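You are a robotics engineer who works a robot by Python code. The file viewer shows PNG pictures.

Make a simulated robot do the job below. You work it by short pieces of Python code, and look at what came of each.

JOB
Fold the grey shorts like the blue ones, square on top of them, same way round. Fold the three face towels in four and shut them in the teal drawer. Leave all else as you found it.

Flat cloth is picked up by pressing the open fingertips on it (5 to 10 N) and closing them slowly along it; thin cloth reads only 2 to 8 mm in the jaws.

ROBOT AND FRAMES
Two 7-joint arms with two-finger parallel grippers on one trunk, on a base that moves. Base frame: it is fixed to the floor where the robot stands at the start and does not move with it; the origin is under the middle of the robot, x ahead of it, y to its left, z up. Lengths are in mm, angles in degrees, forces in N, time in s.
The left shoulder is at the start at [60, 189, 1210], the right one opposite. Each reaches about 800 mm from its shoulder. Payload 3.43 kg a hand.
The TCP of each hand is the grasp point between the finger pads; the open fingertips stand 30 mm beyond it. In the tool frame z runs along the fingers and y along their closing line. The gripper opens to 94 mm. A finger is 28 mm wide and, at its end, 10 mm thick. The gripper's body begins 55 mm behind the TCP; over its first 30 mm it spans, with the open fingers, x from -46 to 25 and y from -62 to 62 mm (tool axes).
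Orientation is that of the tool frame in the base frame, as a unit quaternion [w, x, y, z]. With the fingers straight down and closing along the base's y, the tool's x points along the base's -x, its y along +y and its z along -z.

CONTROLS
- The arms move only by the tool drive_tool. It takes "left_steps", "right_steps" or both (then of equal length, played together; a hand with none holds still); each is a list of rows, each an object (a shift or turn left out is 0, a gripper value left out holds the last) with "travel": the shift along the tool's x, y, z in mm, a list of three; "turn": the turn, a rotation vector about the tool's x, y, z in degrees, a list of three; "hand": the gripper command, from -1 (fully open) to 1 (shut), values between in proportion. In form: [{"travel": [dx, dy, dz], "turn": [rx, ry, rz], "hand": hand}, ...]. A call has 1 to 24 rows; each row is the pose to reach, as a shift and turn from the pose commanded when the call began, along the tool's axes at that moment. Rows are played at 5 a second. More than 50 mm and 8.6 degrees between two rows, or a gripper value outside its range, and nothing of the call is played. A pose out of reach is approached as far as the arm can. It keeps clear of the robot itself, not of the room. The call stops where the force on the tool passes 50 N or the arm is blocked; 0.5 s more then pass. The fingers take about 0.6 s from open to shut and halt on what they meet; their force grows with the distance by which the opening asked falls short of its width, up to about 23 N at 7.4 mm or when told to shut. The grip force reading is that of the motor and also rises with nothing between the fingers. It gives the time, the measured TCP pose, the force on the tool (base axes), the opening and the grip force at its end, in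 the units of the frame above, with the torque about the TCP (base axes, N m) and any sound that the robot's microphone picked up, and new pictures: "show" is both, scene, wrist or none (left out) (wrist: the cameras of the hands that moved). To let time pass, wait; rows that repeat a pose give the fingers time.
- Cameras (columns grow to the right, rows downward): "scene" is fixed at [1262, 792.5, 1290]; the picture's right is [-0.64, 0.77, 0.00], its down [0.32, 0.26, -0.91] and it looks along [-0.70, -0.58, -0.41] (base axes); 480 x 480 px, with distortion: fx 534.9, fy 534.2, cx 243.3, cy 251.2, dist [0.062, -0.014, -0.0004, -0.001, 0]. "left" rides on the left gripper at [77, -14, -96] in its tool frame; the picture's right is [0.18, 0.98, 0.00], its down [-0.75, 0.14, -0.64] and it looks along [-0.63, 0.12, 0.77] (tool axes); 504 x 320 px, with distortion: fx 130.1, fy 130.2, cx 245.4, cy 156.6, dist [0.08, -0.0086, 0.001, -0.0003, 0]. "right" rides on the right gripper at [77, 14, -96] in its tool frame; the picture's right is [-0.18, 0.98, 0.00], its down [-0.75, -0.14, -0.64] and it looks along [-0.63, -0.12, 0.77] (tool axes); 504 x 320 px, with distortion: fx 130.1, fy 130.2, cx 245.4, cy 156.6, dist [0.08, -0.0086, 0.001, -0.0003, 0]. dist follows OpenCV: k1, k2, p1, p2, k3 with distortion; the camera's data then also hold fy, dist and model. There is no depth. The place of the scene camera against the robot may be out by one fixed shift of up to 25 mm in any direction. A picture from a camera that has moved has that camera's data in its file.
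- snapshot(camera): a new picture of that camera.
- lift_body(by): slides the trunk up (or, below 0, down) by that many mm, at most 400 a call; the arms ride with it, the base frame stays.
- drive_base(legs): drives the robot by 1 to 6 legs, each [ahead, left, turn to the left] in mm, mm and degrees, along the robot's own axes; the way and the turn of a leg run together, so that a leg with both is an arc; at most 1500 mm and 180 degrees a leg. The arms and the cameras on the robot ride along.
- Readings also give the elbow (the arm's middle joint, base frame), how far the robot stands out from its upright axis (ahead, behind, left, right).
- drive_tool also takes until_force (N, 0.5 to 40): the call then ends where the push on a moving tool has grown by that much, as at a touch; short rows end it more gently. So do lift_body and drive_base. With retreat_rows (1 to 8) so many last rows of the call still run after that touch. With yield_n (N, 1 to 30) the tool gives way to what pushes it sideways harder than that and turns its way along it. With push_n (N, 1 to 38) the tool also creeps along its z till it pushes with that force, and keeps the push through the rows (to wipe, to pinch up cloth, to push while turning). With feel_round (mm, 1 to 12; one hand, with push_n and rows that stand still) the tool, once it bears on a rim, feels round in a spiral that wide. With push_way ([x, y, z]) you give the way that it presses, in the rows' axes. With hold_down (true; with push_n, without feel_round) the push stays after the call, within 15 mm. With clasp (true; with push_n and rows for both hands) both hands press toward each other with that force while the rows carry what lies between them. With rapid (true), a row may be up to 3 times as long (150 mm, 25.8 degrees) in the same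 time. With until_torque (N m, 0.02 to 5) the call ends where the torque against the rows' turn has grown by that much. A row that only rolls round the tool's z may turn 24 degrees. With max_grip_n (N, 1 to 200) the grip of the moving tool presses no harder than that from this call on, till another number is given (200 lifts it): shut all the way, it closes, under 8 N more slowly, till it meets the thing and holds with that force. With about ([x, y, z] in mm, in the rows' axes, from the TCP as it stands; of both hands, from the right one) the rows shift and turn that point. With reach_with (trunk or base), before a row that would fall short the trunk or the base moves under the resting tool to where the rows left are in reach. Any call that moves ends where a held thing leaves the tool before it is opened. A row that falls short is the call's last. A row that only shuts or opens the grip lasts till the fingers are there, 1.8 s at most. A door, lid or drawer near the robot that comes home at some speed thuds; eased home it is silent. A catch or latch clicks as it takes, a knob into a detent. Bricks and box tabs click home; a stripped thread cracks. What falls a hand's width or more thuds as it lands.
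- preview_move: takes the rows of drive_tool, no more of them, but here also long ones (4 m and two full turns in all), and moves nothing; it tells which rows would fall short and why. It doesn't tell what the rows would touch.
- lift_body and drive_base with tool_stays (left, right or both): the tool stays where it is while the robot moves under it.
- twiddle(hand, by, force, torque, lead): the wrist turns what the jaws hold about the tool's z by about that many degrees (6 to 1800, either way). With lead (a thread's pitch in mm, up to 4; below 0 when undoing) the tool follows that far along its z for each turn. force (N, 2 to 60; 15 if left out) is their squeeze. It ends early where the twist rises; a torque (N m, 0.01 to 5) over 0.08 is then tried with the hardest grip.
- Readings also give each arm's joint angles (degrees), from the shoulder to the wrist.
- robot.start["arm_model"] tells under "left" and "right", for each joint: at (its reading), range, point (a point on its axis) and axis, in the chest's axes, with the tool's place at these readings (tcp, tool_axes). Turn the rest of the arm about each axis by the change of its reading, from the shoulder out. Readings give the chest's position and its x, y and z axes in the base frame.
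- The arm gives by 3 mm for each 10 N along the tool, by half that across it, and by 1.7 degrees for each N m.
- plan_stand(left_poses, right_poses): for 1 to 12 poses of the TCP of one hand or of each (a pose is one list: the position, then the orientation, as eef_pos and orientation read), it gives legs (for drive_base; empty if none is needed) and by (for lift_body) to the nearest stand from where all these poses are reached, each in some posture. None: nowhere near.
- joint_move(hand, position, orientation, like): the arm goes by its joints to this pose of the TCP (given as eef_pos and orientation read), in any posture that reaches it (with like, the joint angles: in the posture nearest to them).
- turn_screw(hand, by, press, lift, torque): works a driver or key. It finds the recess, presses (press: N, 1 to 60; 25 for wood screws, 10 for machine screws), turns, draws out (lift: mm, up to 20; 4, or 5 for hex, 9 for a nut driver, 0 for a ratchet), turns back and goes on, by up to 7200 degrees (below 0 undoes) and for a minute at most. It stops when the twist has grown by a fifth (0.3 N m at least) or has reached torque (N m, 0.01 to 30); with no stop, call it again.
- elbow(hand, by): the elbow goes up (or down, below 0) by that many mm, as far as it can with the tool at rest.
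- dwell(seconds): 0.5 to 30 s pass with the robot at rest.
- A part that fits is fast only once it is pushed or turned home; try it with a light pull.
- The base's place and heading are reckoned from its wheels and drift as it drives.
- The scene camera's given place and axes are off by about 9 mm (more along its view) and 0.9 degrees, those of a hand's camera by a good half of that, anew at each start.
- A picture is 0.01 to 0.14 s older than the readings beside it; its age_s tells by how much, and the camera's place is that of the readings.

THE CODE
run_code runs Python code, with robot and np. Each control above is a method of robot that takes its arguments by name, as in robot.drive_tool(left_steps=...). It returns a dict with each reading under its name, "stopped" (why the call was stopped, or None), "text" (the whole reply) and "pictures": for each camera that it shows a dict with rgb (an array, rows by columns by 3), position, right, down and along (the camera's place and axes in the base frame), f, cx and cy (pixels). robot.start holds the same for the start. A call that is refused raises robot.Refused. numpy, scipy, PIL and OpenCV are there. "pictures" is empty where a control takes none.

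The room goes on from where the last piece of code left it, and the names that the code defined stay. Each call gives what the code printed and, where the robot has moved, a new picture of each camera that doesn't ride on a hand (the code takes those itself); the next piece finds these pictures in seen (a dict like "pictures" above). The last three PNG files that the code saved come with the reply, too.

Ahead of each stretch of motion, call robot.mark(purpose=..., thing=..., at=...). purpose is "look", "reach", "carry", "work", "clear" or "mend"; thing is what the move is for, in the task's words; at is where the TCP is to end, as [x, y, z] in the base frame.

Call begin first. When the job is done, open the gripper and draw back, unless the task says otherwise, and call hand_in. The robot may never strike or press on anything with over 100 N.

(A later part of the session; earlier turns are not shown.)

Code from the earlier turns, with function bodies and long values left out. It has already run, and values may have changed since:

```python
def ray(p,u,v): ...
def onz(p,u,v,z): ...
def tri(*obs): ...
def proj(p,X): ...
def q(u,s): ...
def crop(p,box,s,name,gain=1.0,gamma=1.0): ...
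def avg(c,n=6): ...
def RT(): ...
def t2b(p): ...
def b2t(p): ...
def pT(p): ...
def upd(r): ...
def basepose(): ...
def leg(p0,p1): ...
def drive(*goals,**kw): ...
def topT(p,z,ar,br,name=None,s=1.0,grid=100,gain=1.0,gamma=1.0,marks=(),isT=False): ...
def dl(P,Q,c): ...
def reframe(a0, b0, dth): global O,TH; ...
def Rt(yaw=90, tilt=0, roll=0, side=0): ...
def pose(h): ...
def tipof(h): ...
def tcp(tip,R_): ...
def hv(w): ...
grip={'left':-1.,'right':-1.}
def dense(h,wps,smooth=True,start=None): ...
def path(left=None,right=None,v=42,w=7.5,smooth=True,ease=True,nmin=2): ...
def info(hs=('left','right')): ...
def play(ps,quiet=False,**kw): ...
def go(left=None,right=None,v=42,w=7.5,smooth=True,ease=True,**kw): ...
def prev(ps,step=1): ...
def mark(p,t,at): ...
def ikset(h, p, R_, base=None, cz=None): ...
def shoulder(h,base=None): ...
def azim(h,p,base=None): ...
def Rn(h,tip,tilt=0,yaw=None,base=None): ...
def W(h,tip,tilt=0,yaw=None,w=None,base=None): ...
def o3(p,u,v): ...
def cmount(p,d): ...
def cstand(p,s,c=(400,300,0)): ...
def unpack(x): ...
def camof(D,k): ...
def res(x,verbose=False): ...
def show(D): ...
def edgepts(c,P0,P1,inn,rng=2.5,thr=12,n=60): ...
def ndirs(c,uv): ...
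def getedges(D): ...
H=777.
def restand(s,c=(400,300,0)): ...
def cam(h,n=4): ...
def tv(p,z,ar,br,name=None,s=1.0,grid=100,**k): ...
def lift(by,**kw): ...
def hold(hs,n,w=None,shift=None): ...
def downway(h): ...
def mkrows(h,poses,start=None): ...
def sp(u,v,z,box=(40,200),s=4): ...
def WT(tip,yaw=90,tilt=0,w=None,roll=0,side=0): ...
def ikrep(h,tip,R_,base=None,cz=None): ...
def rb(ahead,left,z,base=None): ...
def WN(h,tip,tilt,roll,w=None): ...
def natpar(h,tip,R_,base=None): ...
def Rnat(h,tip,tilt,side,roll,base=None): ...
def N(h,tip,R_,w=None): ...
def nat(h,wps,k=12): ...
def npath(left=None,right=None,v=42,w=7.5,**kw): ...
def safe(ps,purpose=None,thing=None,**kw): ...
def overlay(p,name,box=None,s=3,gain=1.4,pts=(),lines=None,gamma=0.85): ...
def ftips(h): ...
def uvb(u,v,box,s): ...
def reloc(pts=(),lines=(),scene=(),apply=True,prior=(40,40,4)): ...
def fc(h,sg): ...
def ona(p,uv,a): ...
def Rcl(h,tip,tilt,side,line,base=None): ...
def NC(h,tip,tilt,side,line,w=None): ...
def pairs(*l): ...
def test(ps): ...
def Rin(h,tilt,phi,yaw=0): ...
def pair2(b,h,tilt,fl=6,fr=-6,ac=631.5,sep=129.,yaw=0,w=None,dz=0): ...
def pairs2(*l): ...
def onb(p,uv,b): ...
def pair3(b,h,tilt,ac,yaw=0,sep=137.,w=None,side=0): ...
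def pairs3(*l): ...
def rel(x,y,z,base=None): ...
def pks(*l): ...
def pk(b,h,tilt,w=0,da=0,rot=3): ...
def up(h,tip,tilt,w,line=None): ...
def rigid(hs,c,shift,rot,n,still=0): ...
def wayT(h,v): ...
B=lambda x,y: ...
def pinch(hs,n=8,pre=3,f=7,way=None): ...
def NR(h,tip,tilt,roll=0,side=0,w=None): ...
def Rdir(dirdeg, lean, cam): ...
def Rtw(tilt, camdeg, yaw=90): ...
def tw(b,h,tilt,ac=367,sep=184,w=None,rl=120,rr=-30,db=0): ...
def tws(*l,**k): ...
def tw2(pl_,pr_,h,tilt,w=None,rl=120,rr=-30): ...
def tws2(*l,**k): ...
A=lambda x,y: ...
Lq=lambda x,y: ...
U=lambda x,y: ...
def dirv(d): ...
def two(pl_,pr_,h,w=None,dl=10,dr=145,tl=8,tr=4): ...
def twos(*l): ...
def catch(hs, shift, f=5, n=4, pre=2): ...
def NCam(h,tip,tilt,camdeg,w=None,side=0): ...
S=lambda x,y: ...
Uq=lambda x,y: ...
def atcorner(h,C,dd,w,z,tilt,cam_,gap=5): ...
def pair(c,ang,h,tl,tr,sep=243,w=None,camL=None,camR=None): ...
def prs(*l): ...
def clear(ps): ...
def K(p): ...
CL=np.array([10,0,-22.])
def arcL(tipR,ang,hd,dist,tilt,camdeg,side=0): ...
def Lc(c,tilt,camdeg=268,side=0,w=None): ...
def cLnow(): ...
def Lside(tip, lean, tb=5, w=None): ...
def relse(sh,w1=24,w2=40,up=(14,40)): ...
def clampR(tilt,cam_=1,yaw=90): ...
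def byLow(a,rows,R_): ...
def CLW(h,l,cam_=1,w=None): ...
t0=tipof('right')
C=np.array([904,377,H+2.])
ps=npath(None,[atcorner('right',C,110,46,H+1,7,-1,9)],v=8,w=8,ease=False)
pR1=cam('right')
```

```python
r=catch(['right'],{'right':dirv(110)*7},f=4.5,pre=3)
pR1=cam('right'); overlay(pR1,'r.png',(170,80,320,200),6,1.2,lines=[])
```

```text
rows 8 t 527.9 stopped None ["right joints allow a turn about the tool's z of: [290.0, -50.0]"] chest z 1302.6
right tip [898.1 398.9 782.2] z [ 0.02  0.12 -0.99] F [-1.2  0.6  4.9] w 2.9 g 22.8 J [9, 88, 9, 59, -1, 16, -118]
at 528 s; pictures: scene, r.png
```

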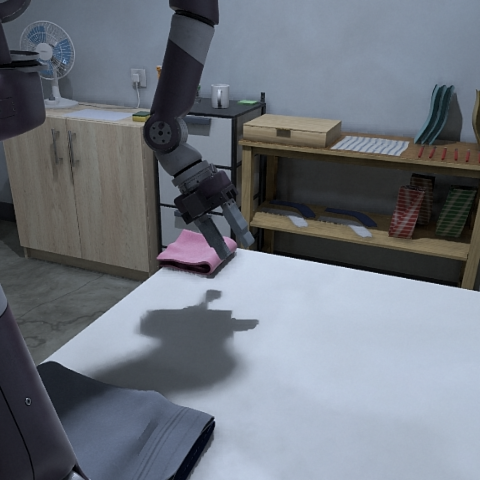

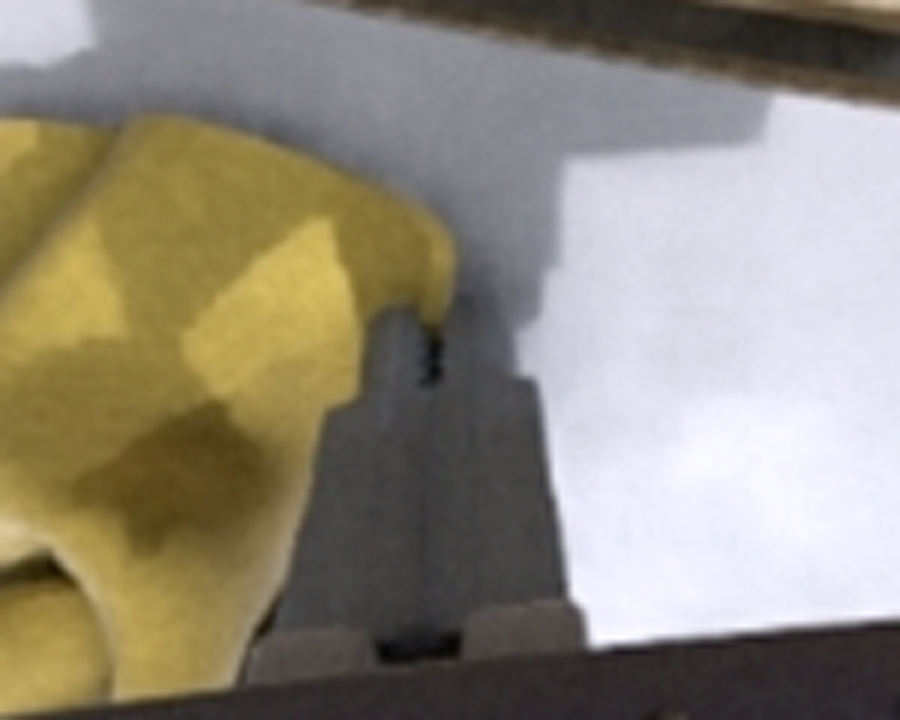

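```python
Rw=[NCam('right',(890,415,880),12,10),NCam('right',(850,440,1020),28,340),NCam('right',(760,450,1150),44,305),NCam('right',(629,452,1212),52,288)]
Lw=[NR('left',(270,215,900),38,50,-10,44),NR('left',(330,245,905),40,30,-10,44),NR('left',(420,275,910),42,10,-10,44),NR('left',(505,285,915),42,0,-10,44)]
print(natpar('left',tipof('left'),pose('left')[1]))
ps=npath(Lw,Rw,v=36,w=8); print(len(ps['left']),round(clear(ps)),test(ps))
```

```text
(np.float64(29.991093623080435), np.float64(-19.703603196576328), np.float64(120.33547334115526))
23 357 every row is in reach
at 528 s; pictures: scene
```

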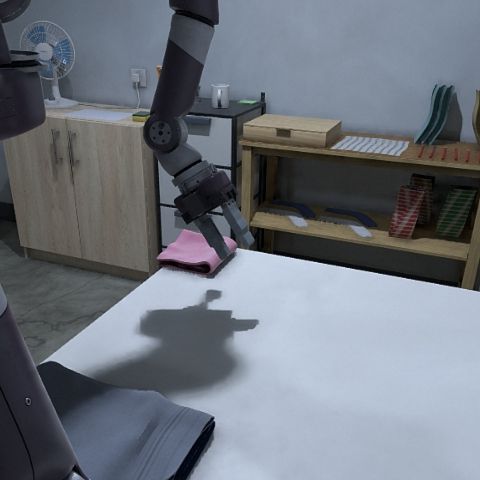

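```python
Lw=[NR('left',(280,220,900),33,92,-17,44),NR('left',(345,245,905),37,56,-14,44),NR('left',(425,272,910),40,25,-11,44),NR('left',(505,285,915),42,0,-10,44)]
ps=npath(Lw,Rw,v=36,w=8); safe(ps,'carry','yellow face towel')
pS=cam('scene'); pL=cam('left'); pR=cam('right')
overlay(pL,'l.png',None,2,1.2); overlay(pR,'r.png',None,2,1.2)
```

```text
rows 17 t 532.4 stopped None ["left joints allow a turn about the tool's z of: [170.0, -170.0]", "right joints allow a turn about the tool's z of: [160.0, -180.0]"] chest z 1302.5
left tip [505.1 285.  915.4] z [ 0.28  0.62 -0.73] F [-0.4 -0.6  1. ] w 43.6 g 0.1 J [1, 58, 33, 114, -18, -66, 0]
right tip [ 631.2  451.9 1210.2] z [-0.27  0.74 -0.62] F [-1.6 -1.  -0.3] w 2.7 g 23.4 J [-20, 16, 28, 98, -2, -13, 5]
at 533 s; pictures: scene, l.png, r.png
```

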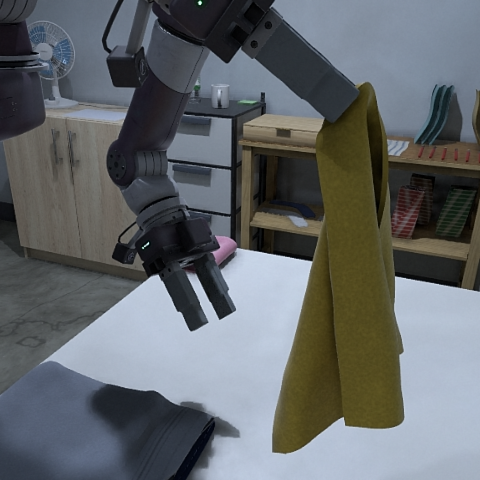

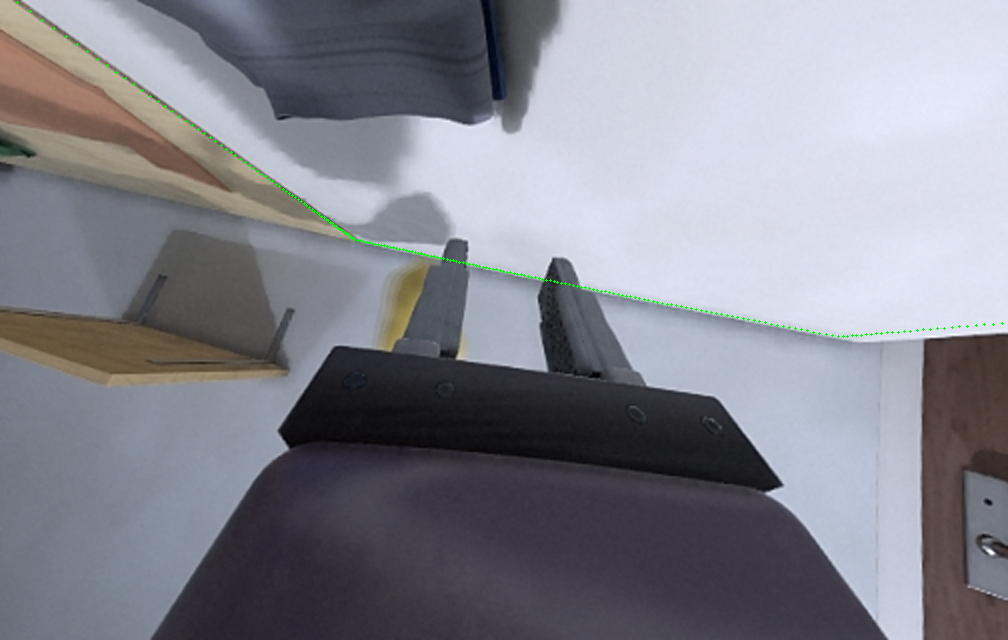

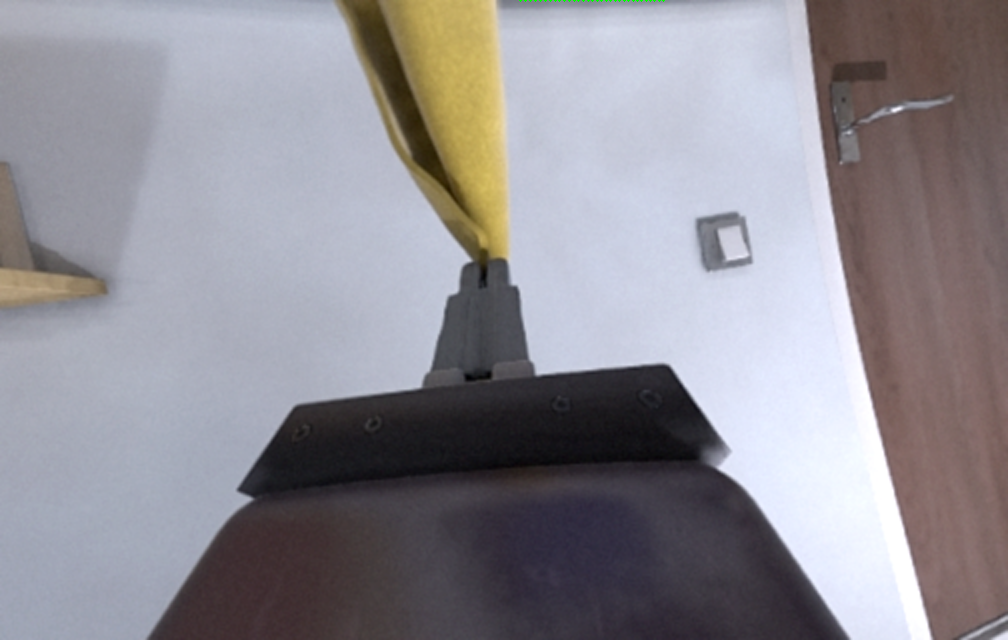

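```python
pS=cam('scene'); overlay(pS,'s.png',(240,60,440,480),2.5,1.5,lines=[])
for uv in [(280,452),(345,425),(402,425),(402,352)]: print(uv,ona(pS,uv,630))
```

```text
(280, 452) [630. 415. 851.]
(345, 425) [630. 479. 910.]
(402, 425) [630. 530. 929.]
(402, 352) [ 630.  520. 1006.]
at 536 s; pictures: s.png
```

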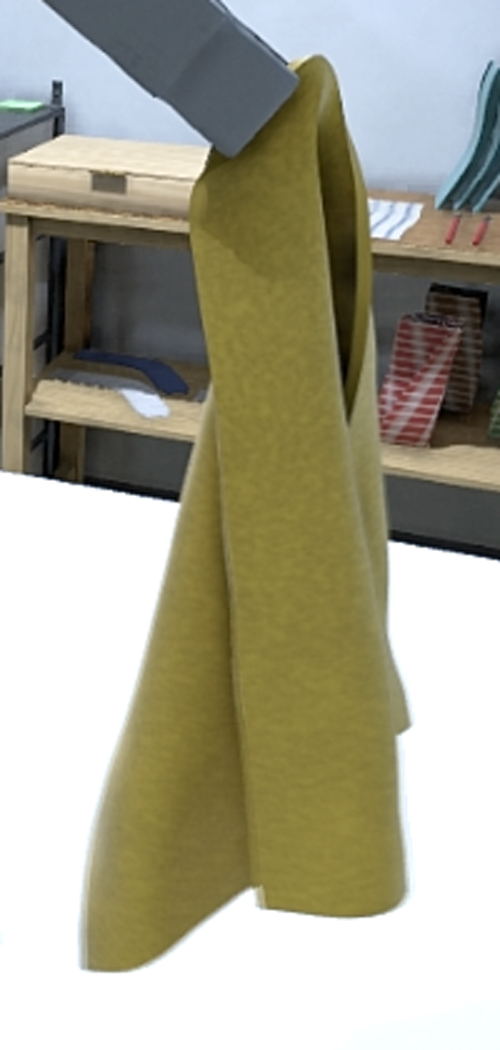

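```python
mark('carry','yellow face towel',(425,214,1210))
drive((430,-371,90)); info()
robot.dwell(seconds=1.0)
pS=cam('scene'); pL=cam('left'); pR=cam('right')
overlay(pS,'s.png',(100,50,300,380),3,1.4,lines=[]); overlay(pL,'l.png',None,2,1.2)
```

```text
legs [[-2.394e+02  2.042e+02 -1.000e-01]] stopped None base [ 423.4 -374.2   90.1]
left tip [298.4  46.  916. ] z [ 0.28  0.62 -0.73] F [ 0.  -0.2  1.1] w 43.6 g 0.0 J [1, 58, 33, 114, -18, -66, 0]
right tip [ 424.4  212.9 1210.7] z [-0.28  0.74 -0.62] F [-1.8 -0.7  0. ] w 2.7 g 23.4 J [-19, 16, 28, 98, -4, -14, 7]
at 541 s; pictures: scene, s.png, l.png
```

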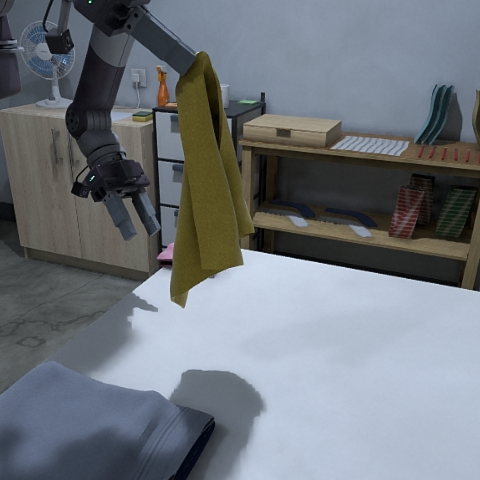

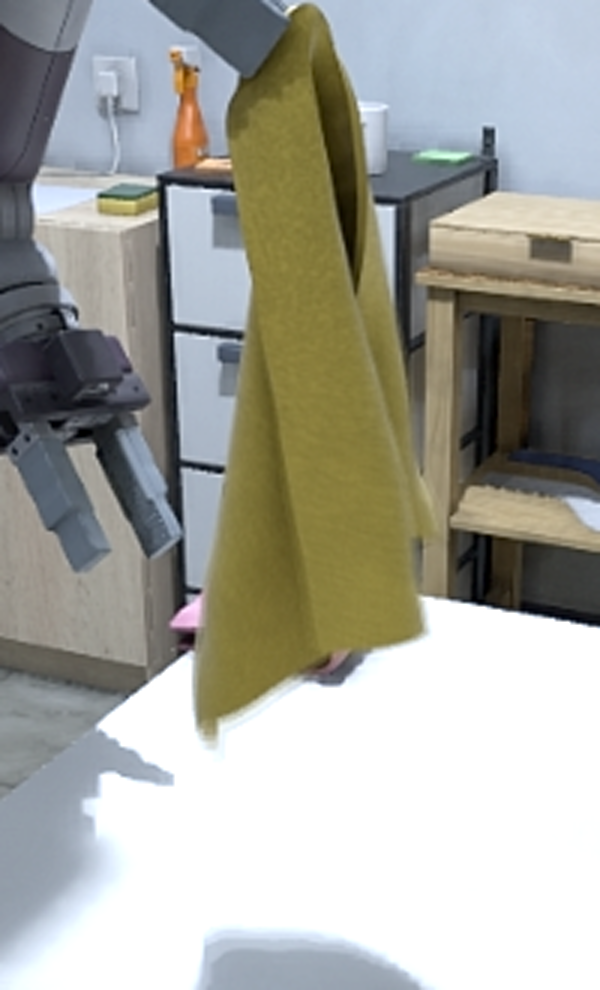

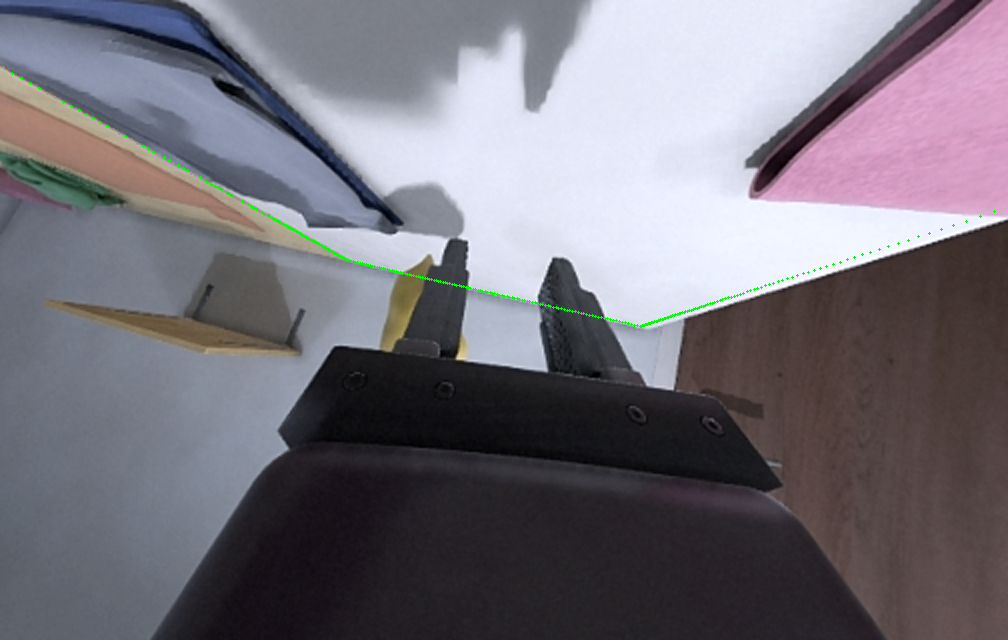

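```python
Rw=[NCam('right',(385,175,1185),47,288),NCam('right',(368,158,1148),43,286),NCam('right',(400,188,1110),38,284),NCam('right',(438,216,1080),34,282)]
ps=npath(None,Rw,v=24,w=7); safe(ps,'work','yellow face towel')
robot.dwell(seconds=0.8)
pS=cam('scene'); pL=cam('left'); pR=cam('right')
overlay(pS,'s.png',(90,160,260,410),4,1.4,lines=[])
overlay(pL,'l.png',(130,0,380,220),4,1.2,lines=[]); overlay(pR,'r.png',(140,0,340,150),5,1.2,lines=[])
```

```text
rows 10 t 546.6 stopped None ["right joints allow a turn about the tool's z of: [320.0, -340.0]"] chest z 1302.4
right tip [ 438.3  216.1 1079.3] z [-0.18  0.53 -0.83] F [-1.6 -0.8  0.1] w 2.7 g 22.7 J [-18, 34, 28, 85, -3, 0, 10]
at 548 s; pictures: scene, s.png, l.png, r.png
```

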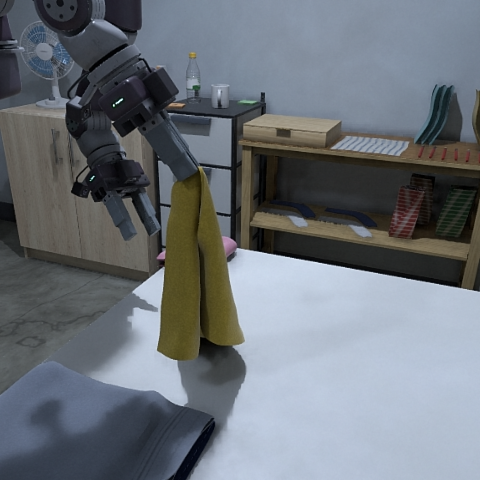

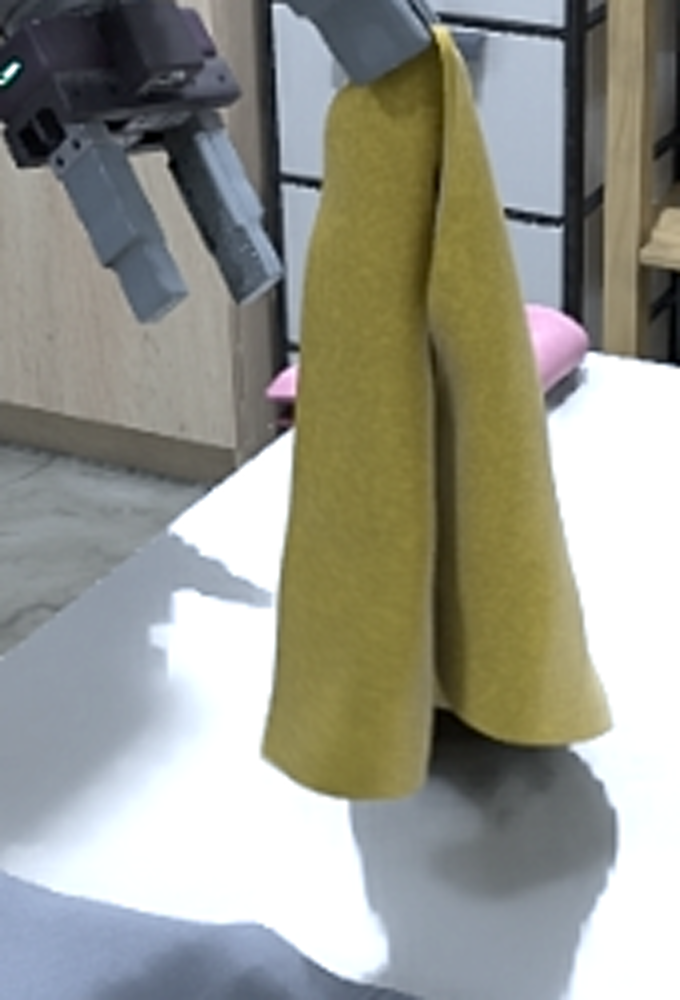

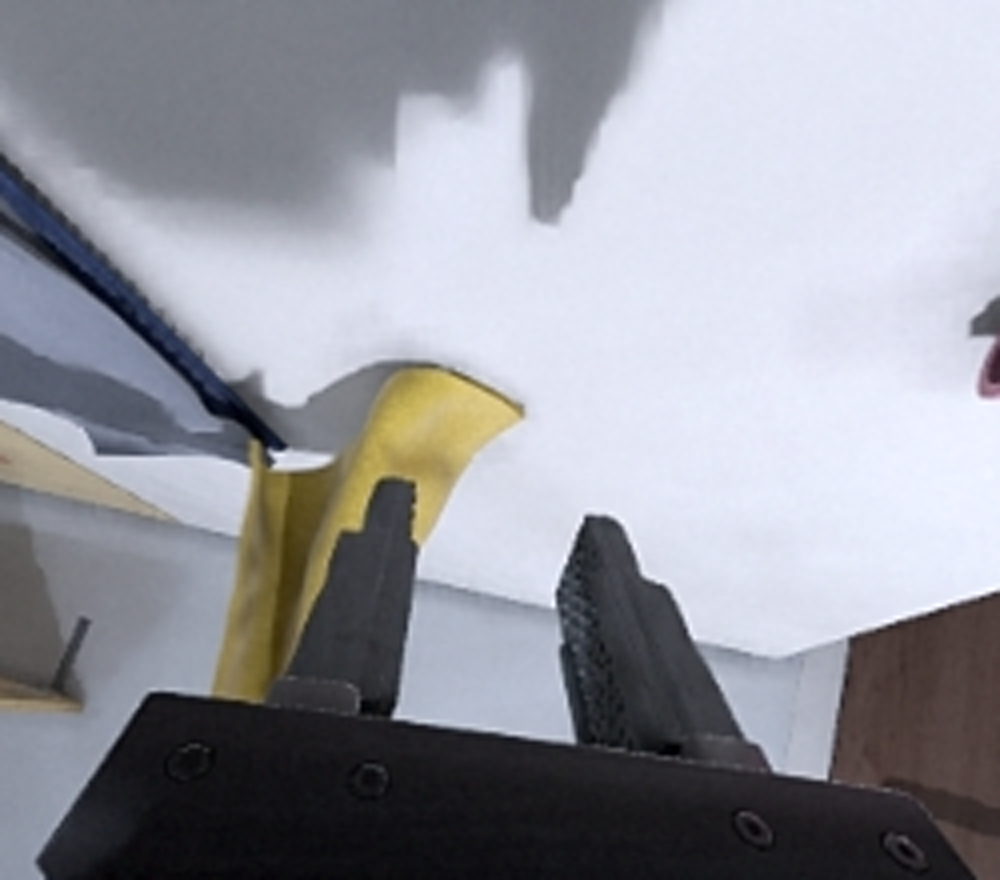

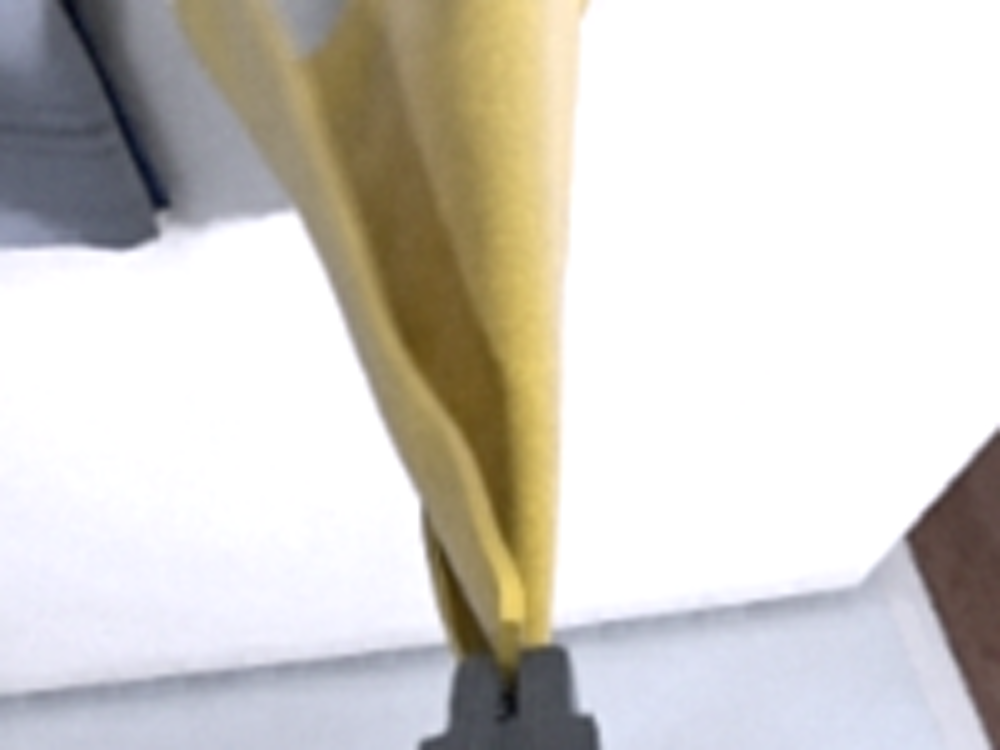

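```python
pS=cam('scene'); pL=cam('left')
bS=(140,290,220,375); bL=(175,85,245,175)
overlay(pS,'s.png',bS,9,1.3,lines=[]); overlay(pL,'l.png',bL,10,1.1,lines=[])
Dp,e=tri((pS,*uvb(262,755,(90,160),4)),(pL,*uvb(254,440,(130,0),4))); print(Dp,e,np.linalg.norm(Dp-tipof('right')))
for uv,uvl in [((280,620),(243,540)),((290,480),(225,660)),((350,797),(268,470))]:
    print(uv,tri((pS,*uvb(*uv,(90,160),4)),(pL,*uvb(*uvl,(130,0),4))))
```

```text
[488.3 186.  832.5] [6.3, 6.3] 253.60865470278503
(280, 620) (array([483.6, 195.6, 891.3]), [9.2, 9.2])
(290, 480) (array([482.7, 206.8, 958.2]), [18.3, 18.3])
(350, 797) (array([500.6, 227.2, 833.9]), [5.4, 5.4])
at 549 s; pictures: s.png, l.png
```

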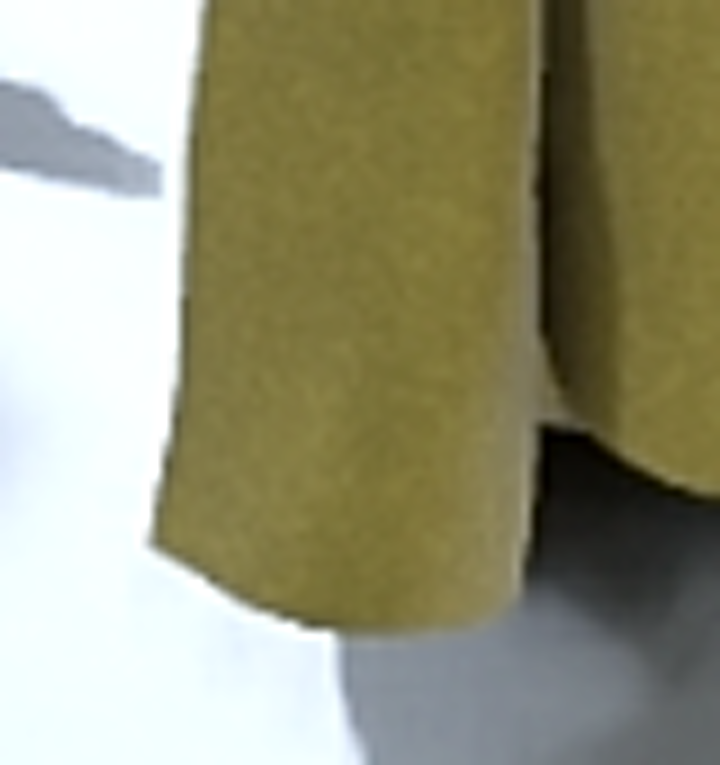

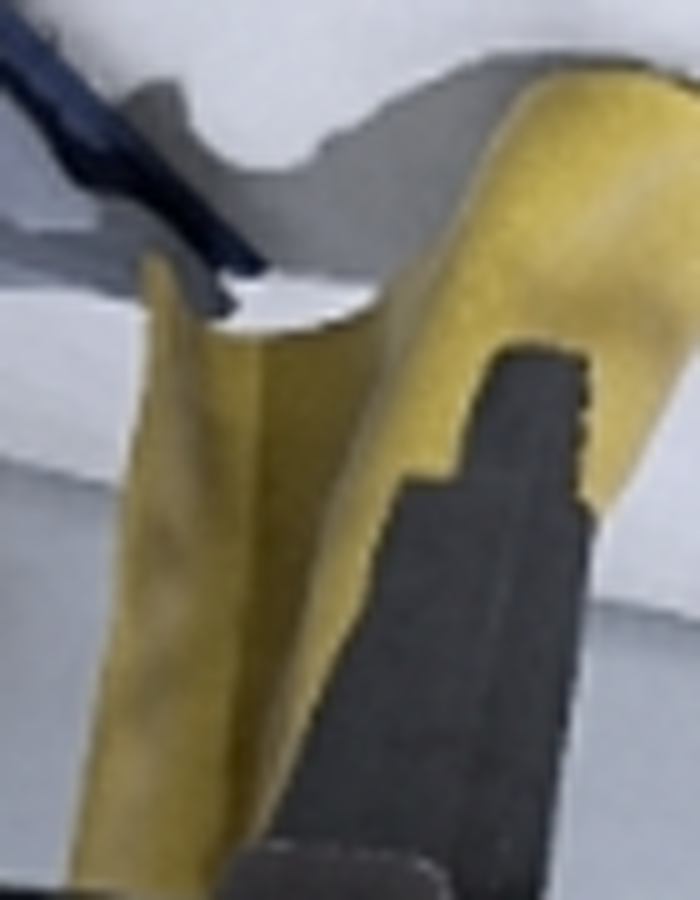

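```python
Dp=np.array([491,186,832.])
Rg=Rt(72,60,0); zg=Rg.apply([0,0,1]); tg=Dp-Rg.apply(CL)
ps=npath([N('left',tg-zg*58,Rg,44)],None,v=36,w=8)
print('cam z',min((p+R_.apply([77,-14,-96]))[2] for p,R_,g in ps['left']))
safe(ps,'reach','yellow face towel')
pS=cam('scene'); pL=cam('left')
bS=(105,250,225,385); bL=(180,60,310,200)
overlay(pS,'s.png',bS,6,1.3,lines=[],pts=[Dp]+ftips('left')); overlay(pL,'l.png',bL,7,1.1,lines=[],pts=[Dp,tg])
```

```text
cam z 854.9762979464426
rows 8 t 552.1 stopped None ["left joints allow a turn about the tool's z of: [170.0, -170.0]"] chest z 1302.4
left tip [482.1 160.5 859.1] z [ 0.27  0.82 -0.5 ] F [-0.2  0.3  0.8] w 43.6 g 0.1 J [-33, 83, 22, 76, 15, -61, 0]
at 552 s; pictures: scene, s.png, l.png
```

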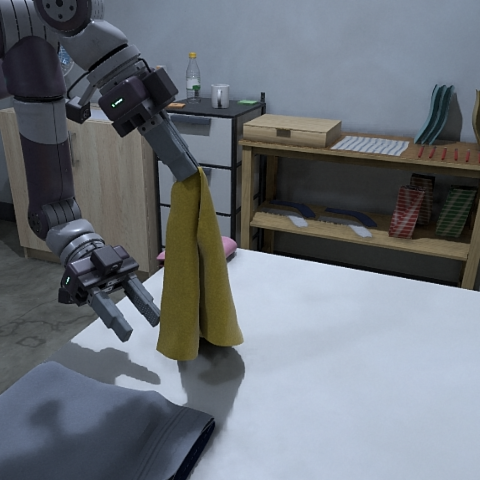

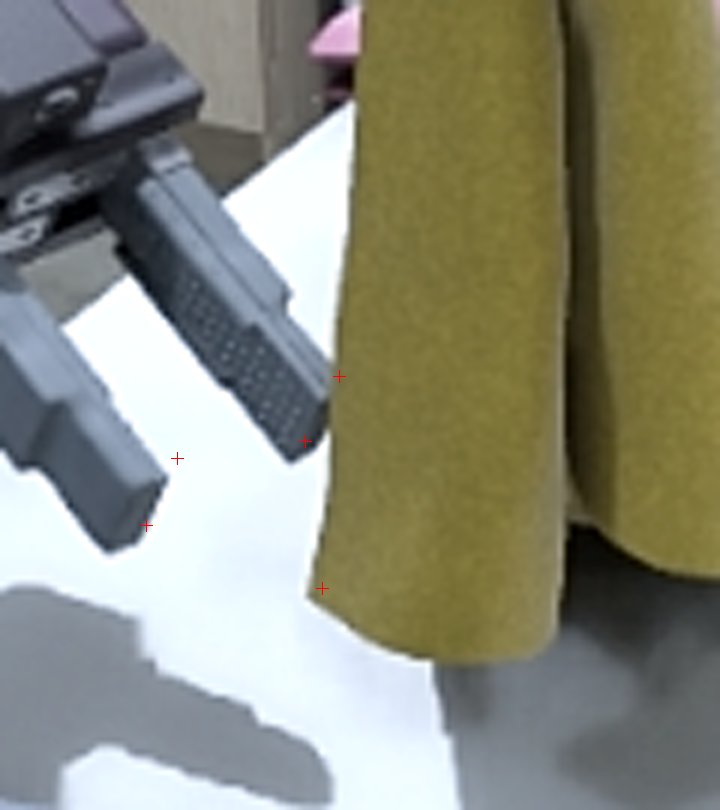

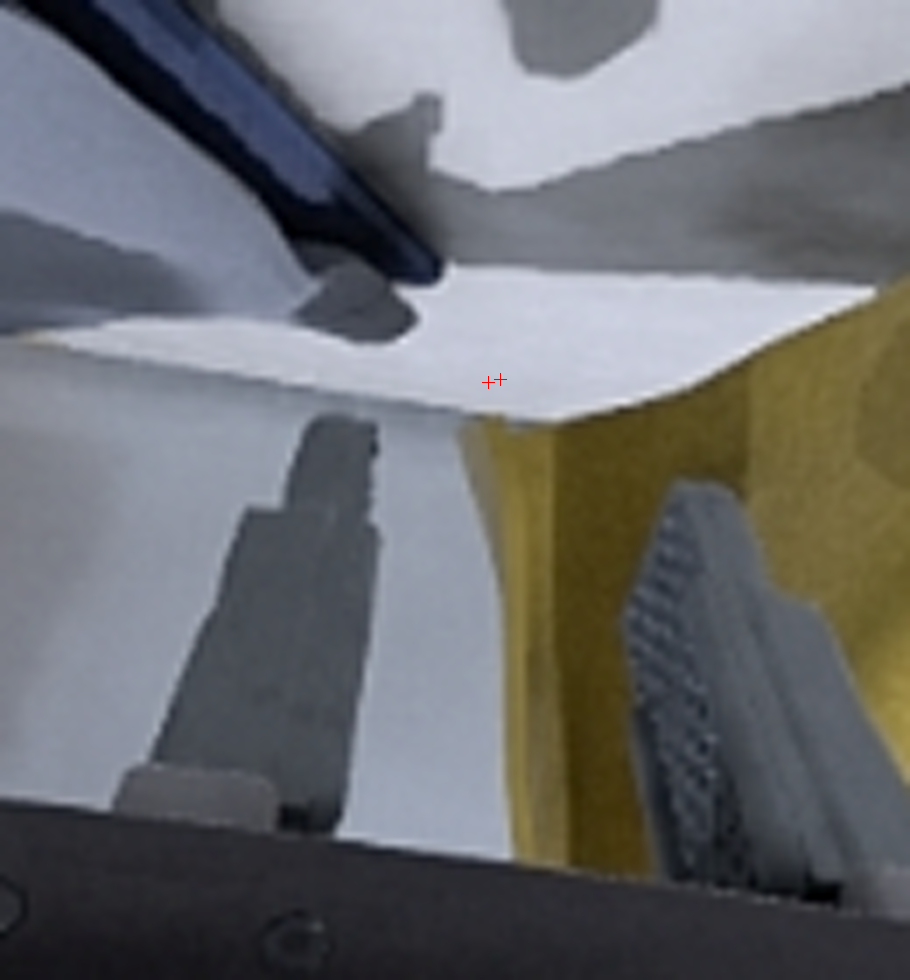

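```python
Dp,e=tri((pS,*uvb(308+16,597-18,bS,6)),(pL,*uvb(480,418,bL,7))); print(Dp,e)
p_,R_=pose('left'); dt=R_.inv().apply(Dp-tipof('left')); print('in tool',dt)
s=dt-np.array([9,0,-21.])
rows=[(s*[0.3,0.6,0.2],44),(s*[0.7,1,0.55],44),(s*[1,1,0.85],42),(s,30),(s+[0,0,0.3],15),(s+[0,0,0.6],0)]
print(s)
```

```text
[494.8 189.6 838.5] [0.6, 0.6]
in tool [ 2.2002184  -3.0563964  37.63802583]
[-6.7997816  -3.0563964  58.63802583]
at 552 s; pictures: none, as the robot has not moved
```

```python
ps={'left':[(p_+R_.apply(x),R_,hv(w)) for x,w in rows]}
safe(ps,'reach','yellow face towel')
pS=cam('scene'); pL=cam('left')
overlay(pS,'s.png',bS,6,1.3,lines=[]); overlay(pL,'l.png',bL,7,1.1,lines=[])
c0=cLnow(); print(c0,np.linalg.norm(c0-tipof('right')))
```

```text
rows 6 t 558.8 stopped None ["left joints allow a turn about the tool's z of: [170.0, -170.0]"] chest z 1302.4
left tip [502.3 211.6 834.6] z [ 0.27  0.82 -0.5 ] F [ 0.  -0.2  1. ] w 7.4 g 5.5 J [-32, 94, 14, 61, 16, -49, -4]
[494.83637581 188.73909348 836.94284789] 250.08127806176873
at 559 s; pictures: scene, s.png, l.png
```

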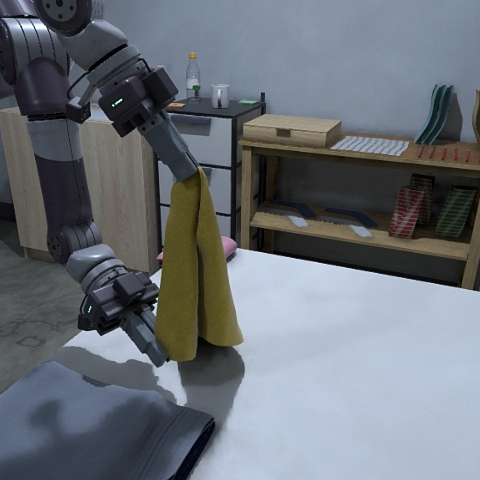

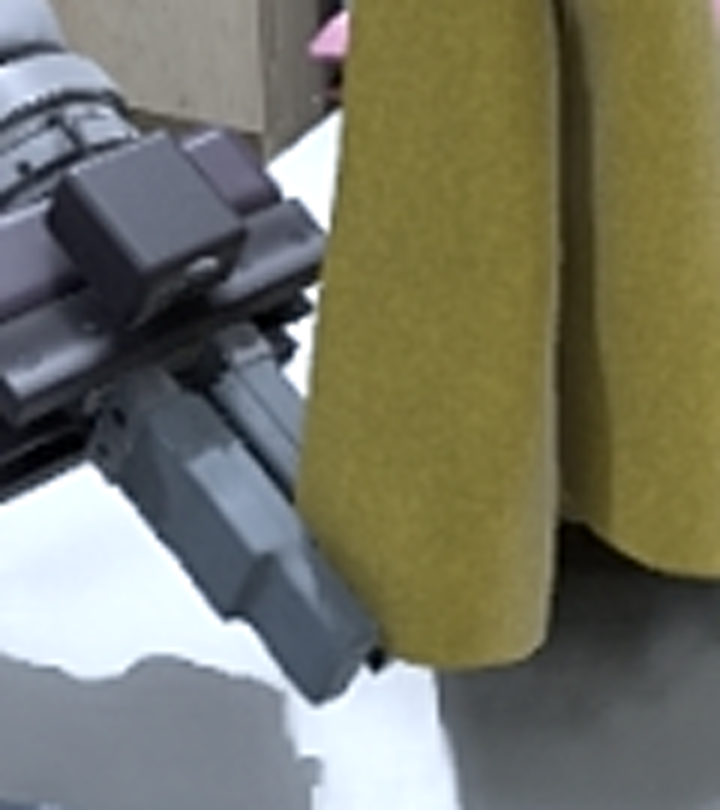

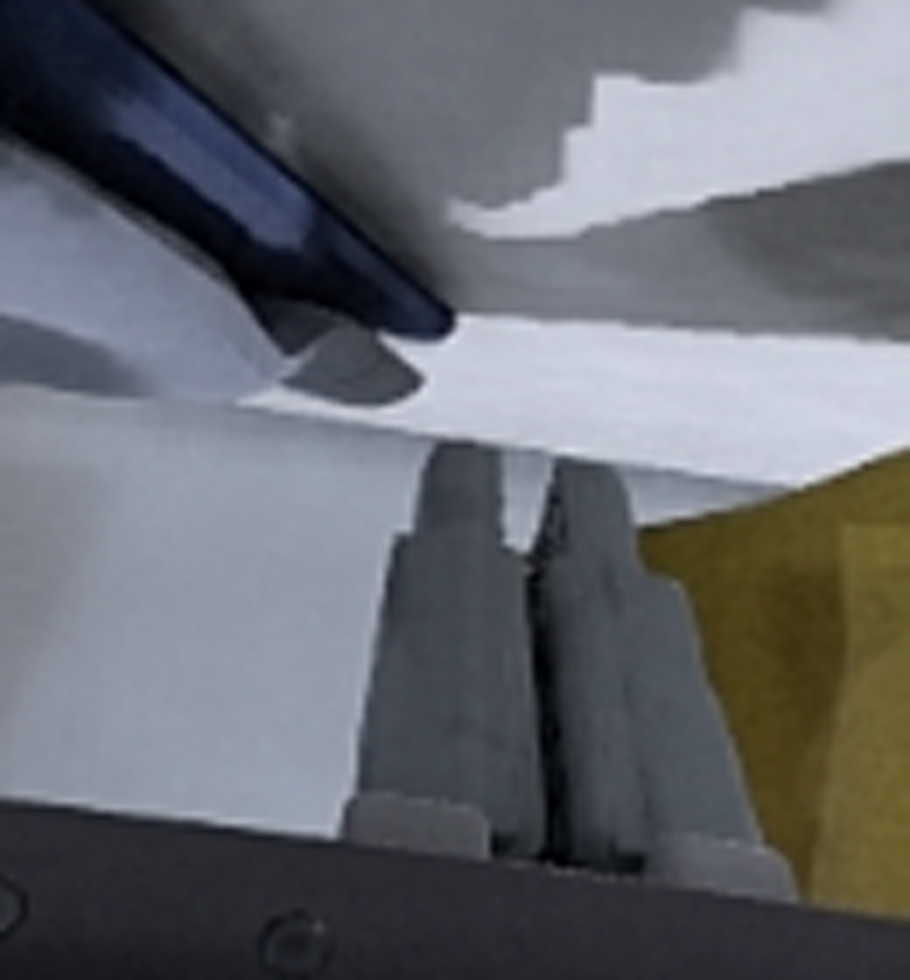

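```python
print(grip)
r=upd(robot.drive_tool(left_steps=[{'hand':1.0}])); info(['left'])
```

```text
{'left': 1.0, 'right': np.float64(1.0)}
left tip [502.3 211.6 834.6] z [ 0.27  0.82 -0.5 ] F [ 0.1 -0.1  1.1] w 7.4 g 4.8 J [-32, 94, 14, 61, 16, -49, -4]
at 559 s; pictures: scene
```

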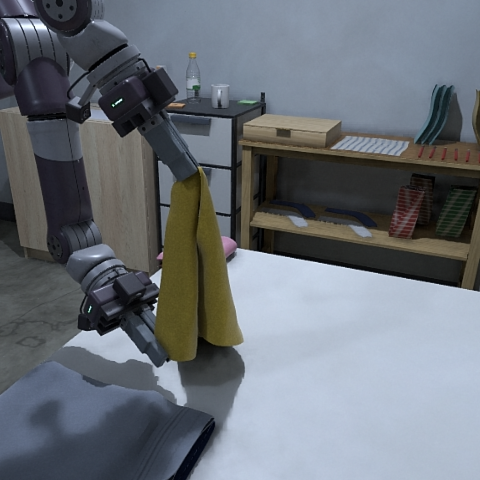

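```python
r=upd(robot.drive_tool(left_steps=[{'hand':hv(17)},{'hand':1.0}])); info(['left'])
pL=cam('left'); overlay(pL,'l.png',bL,7,1.1,lines=[])
```

```text
left tip [501.4 212.  834.9] z [ 0.26  0.82 -0.5 ] F [-0.9 -0.1  1.4] w 6.5 g 22.0 J [-32, 94, 14, 61, 16, -49, -4]
at 560 s; pictures: scene, l.png
```

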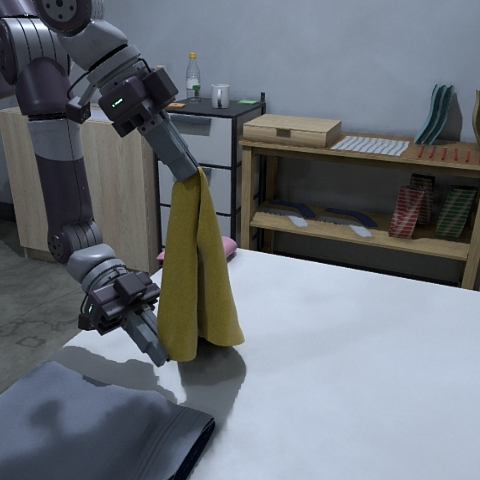

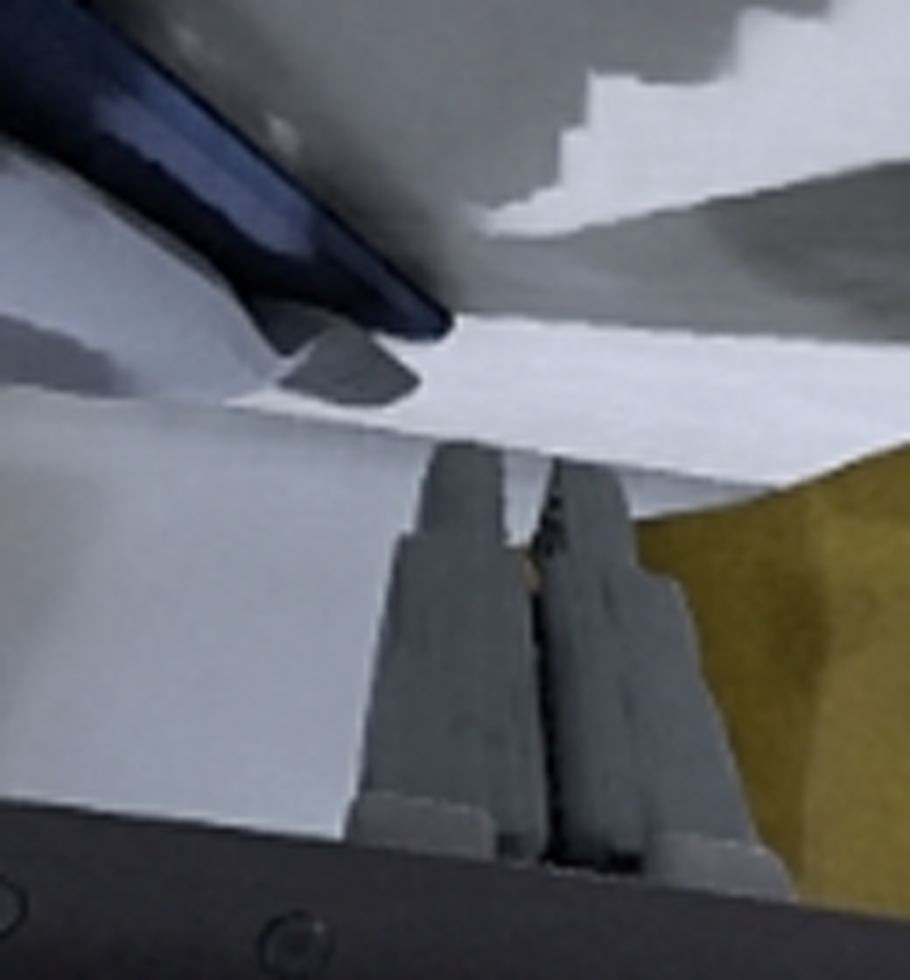

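```python
TR=[(444,215,1080),(450,214,1072),(457,214,1060),(461,214,1052)]
Lw=[arcL(TR[0],33,292,246,54,256),arcL(TR[1],55,277,245,45,260),arcL(TR[2],76,271,244,36,265),arcL(TR[3],90,270,244,29,268)]
Rw=[NCam('right',TR[0],34,290),NCam('right',TR[1],34,299),NCam('right',TR[2],33,308),NCam('right',TR[3],33,316)]
ps=npath(Lw,Rw,v=30,w=7)
print(len(ps['left']),clear(ps),test(ps))
print([round(float(np.linalg.norm(l[0]+l[1].apply(CL+[0,0,30])-r[0]-r[1].apply([0,0,30])))) for l,r in zip(ps['left'],ps['right'])])
safe(ps,'work','yellow face towel')
robot.dwell(seconds=0.6)
pS=cam('scene'); pL=cam('left'); pR=cam('right')
bS=(10,120,250,400); overlay(pS,'s.png',bS,4,1.3,lines=[])
overlay(pL,'l.png',(200,0,360,170),6,1.2)
```

```text
13 196.44668046425303 every row is in reach
[249, 248, 246, 245, 246, 246, 245, 245, 245, 244, 244, 244, 244]
rows 13 t 566.3 stopped None ["left joints allow a turn about the tool's z of: [210.0, -130.0]", "right joints allow a turn about the tool's z of: [200.0, -300.0]"] chest z 1306.5
left tip [ 465.4  -11.9 1036.3] z [ 0.3   0.38 -0.87] F [-0.2  0.6  1.1] w 6.5 g 23.0 J [-37, 30, 23, 127, -1, -29, 40]
right tip [ 461.4  214.2 1052.2] z [-0.15  0.53 -0.84] F [-1.1 -0.9  0. ] w 2.7 g 22.9 J [-16, 28, 47, 71, -26, 1, -8]
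at 568 s; pictures: scene, s.png, l.png
```

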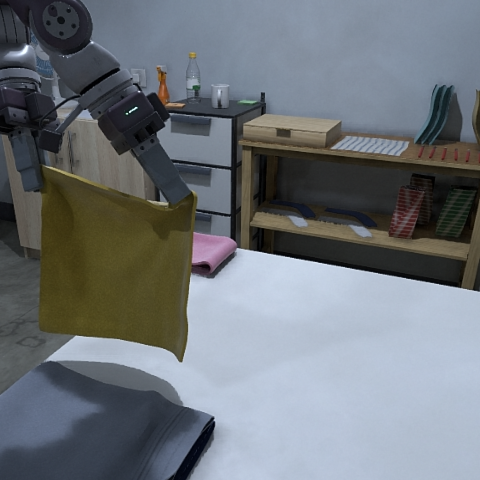

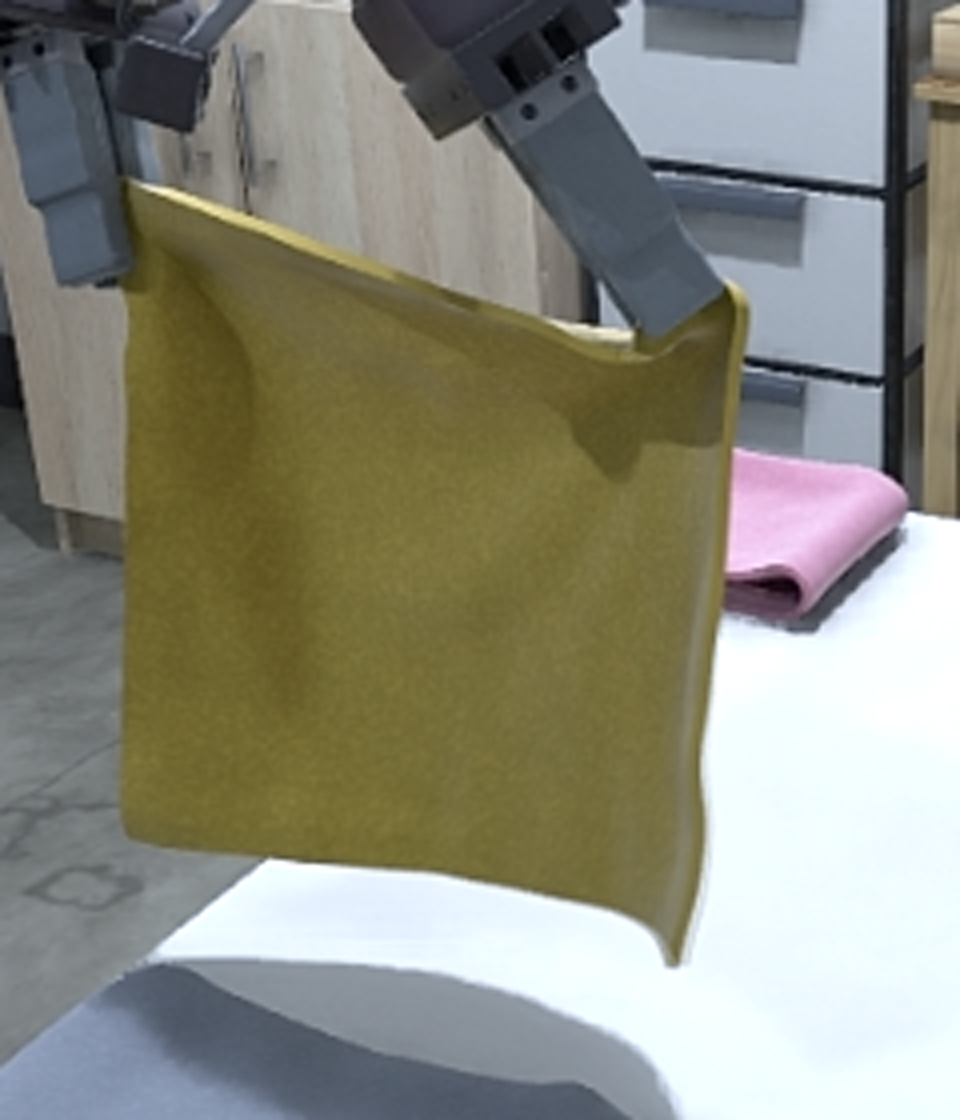

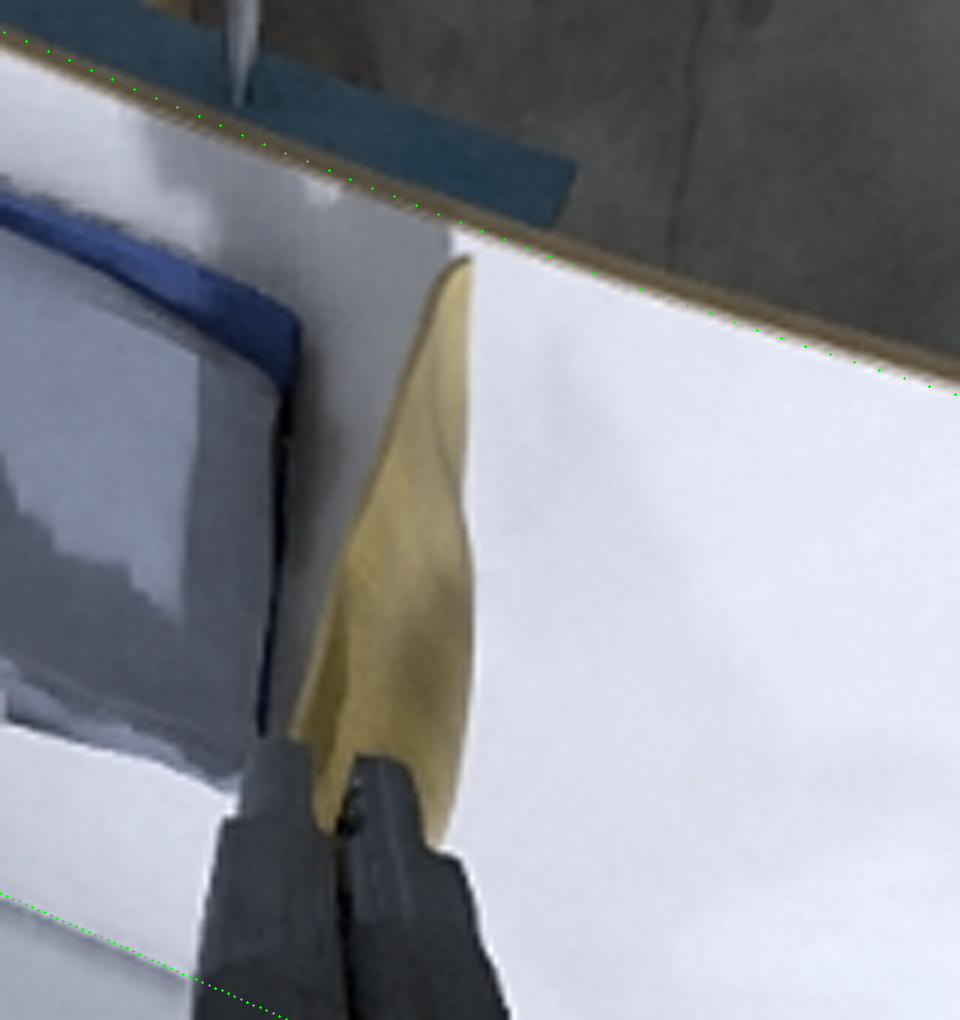

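```python
print(tri((pS,*uvb(125,835,bS,4)),(pL,*uvb(465,260,(200,0),6))))
for uv in [(125,835),(300,862),(450,875),(620,912),(675,965),(130,180),(630,360),(745,300),(128,300)]: print(uv,ona(pS,uvb(*uv,bS,4),463))
overlay(pR,'r.png',None,2,1.2)
```

```text
(array([500.3, -11.4, 821.3]), [3.1, 3.1])
(125, 835) [463. -53. 788.]
(300, 862) [463.  34. 797.]
(450, 875) [463. 105. 809.]
(620, 912) [463. 180. 812.]
(675, 965) [463. 202. 795.]
(130, 180) [ 463.   -4. 1071.]
(630, 360) [ 463.  193. 1034.]
(745, 300) [ 463.  236. 1061.]
(128, 300) [ 463.  -12. 1025.]
at 568 s; pictures: r.png
```

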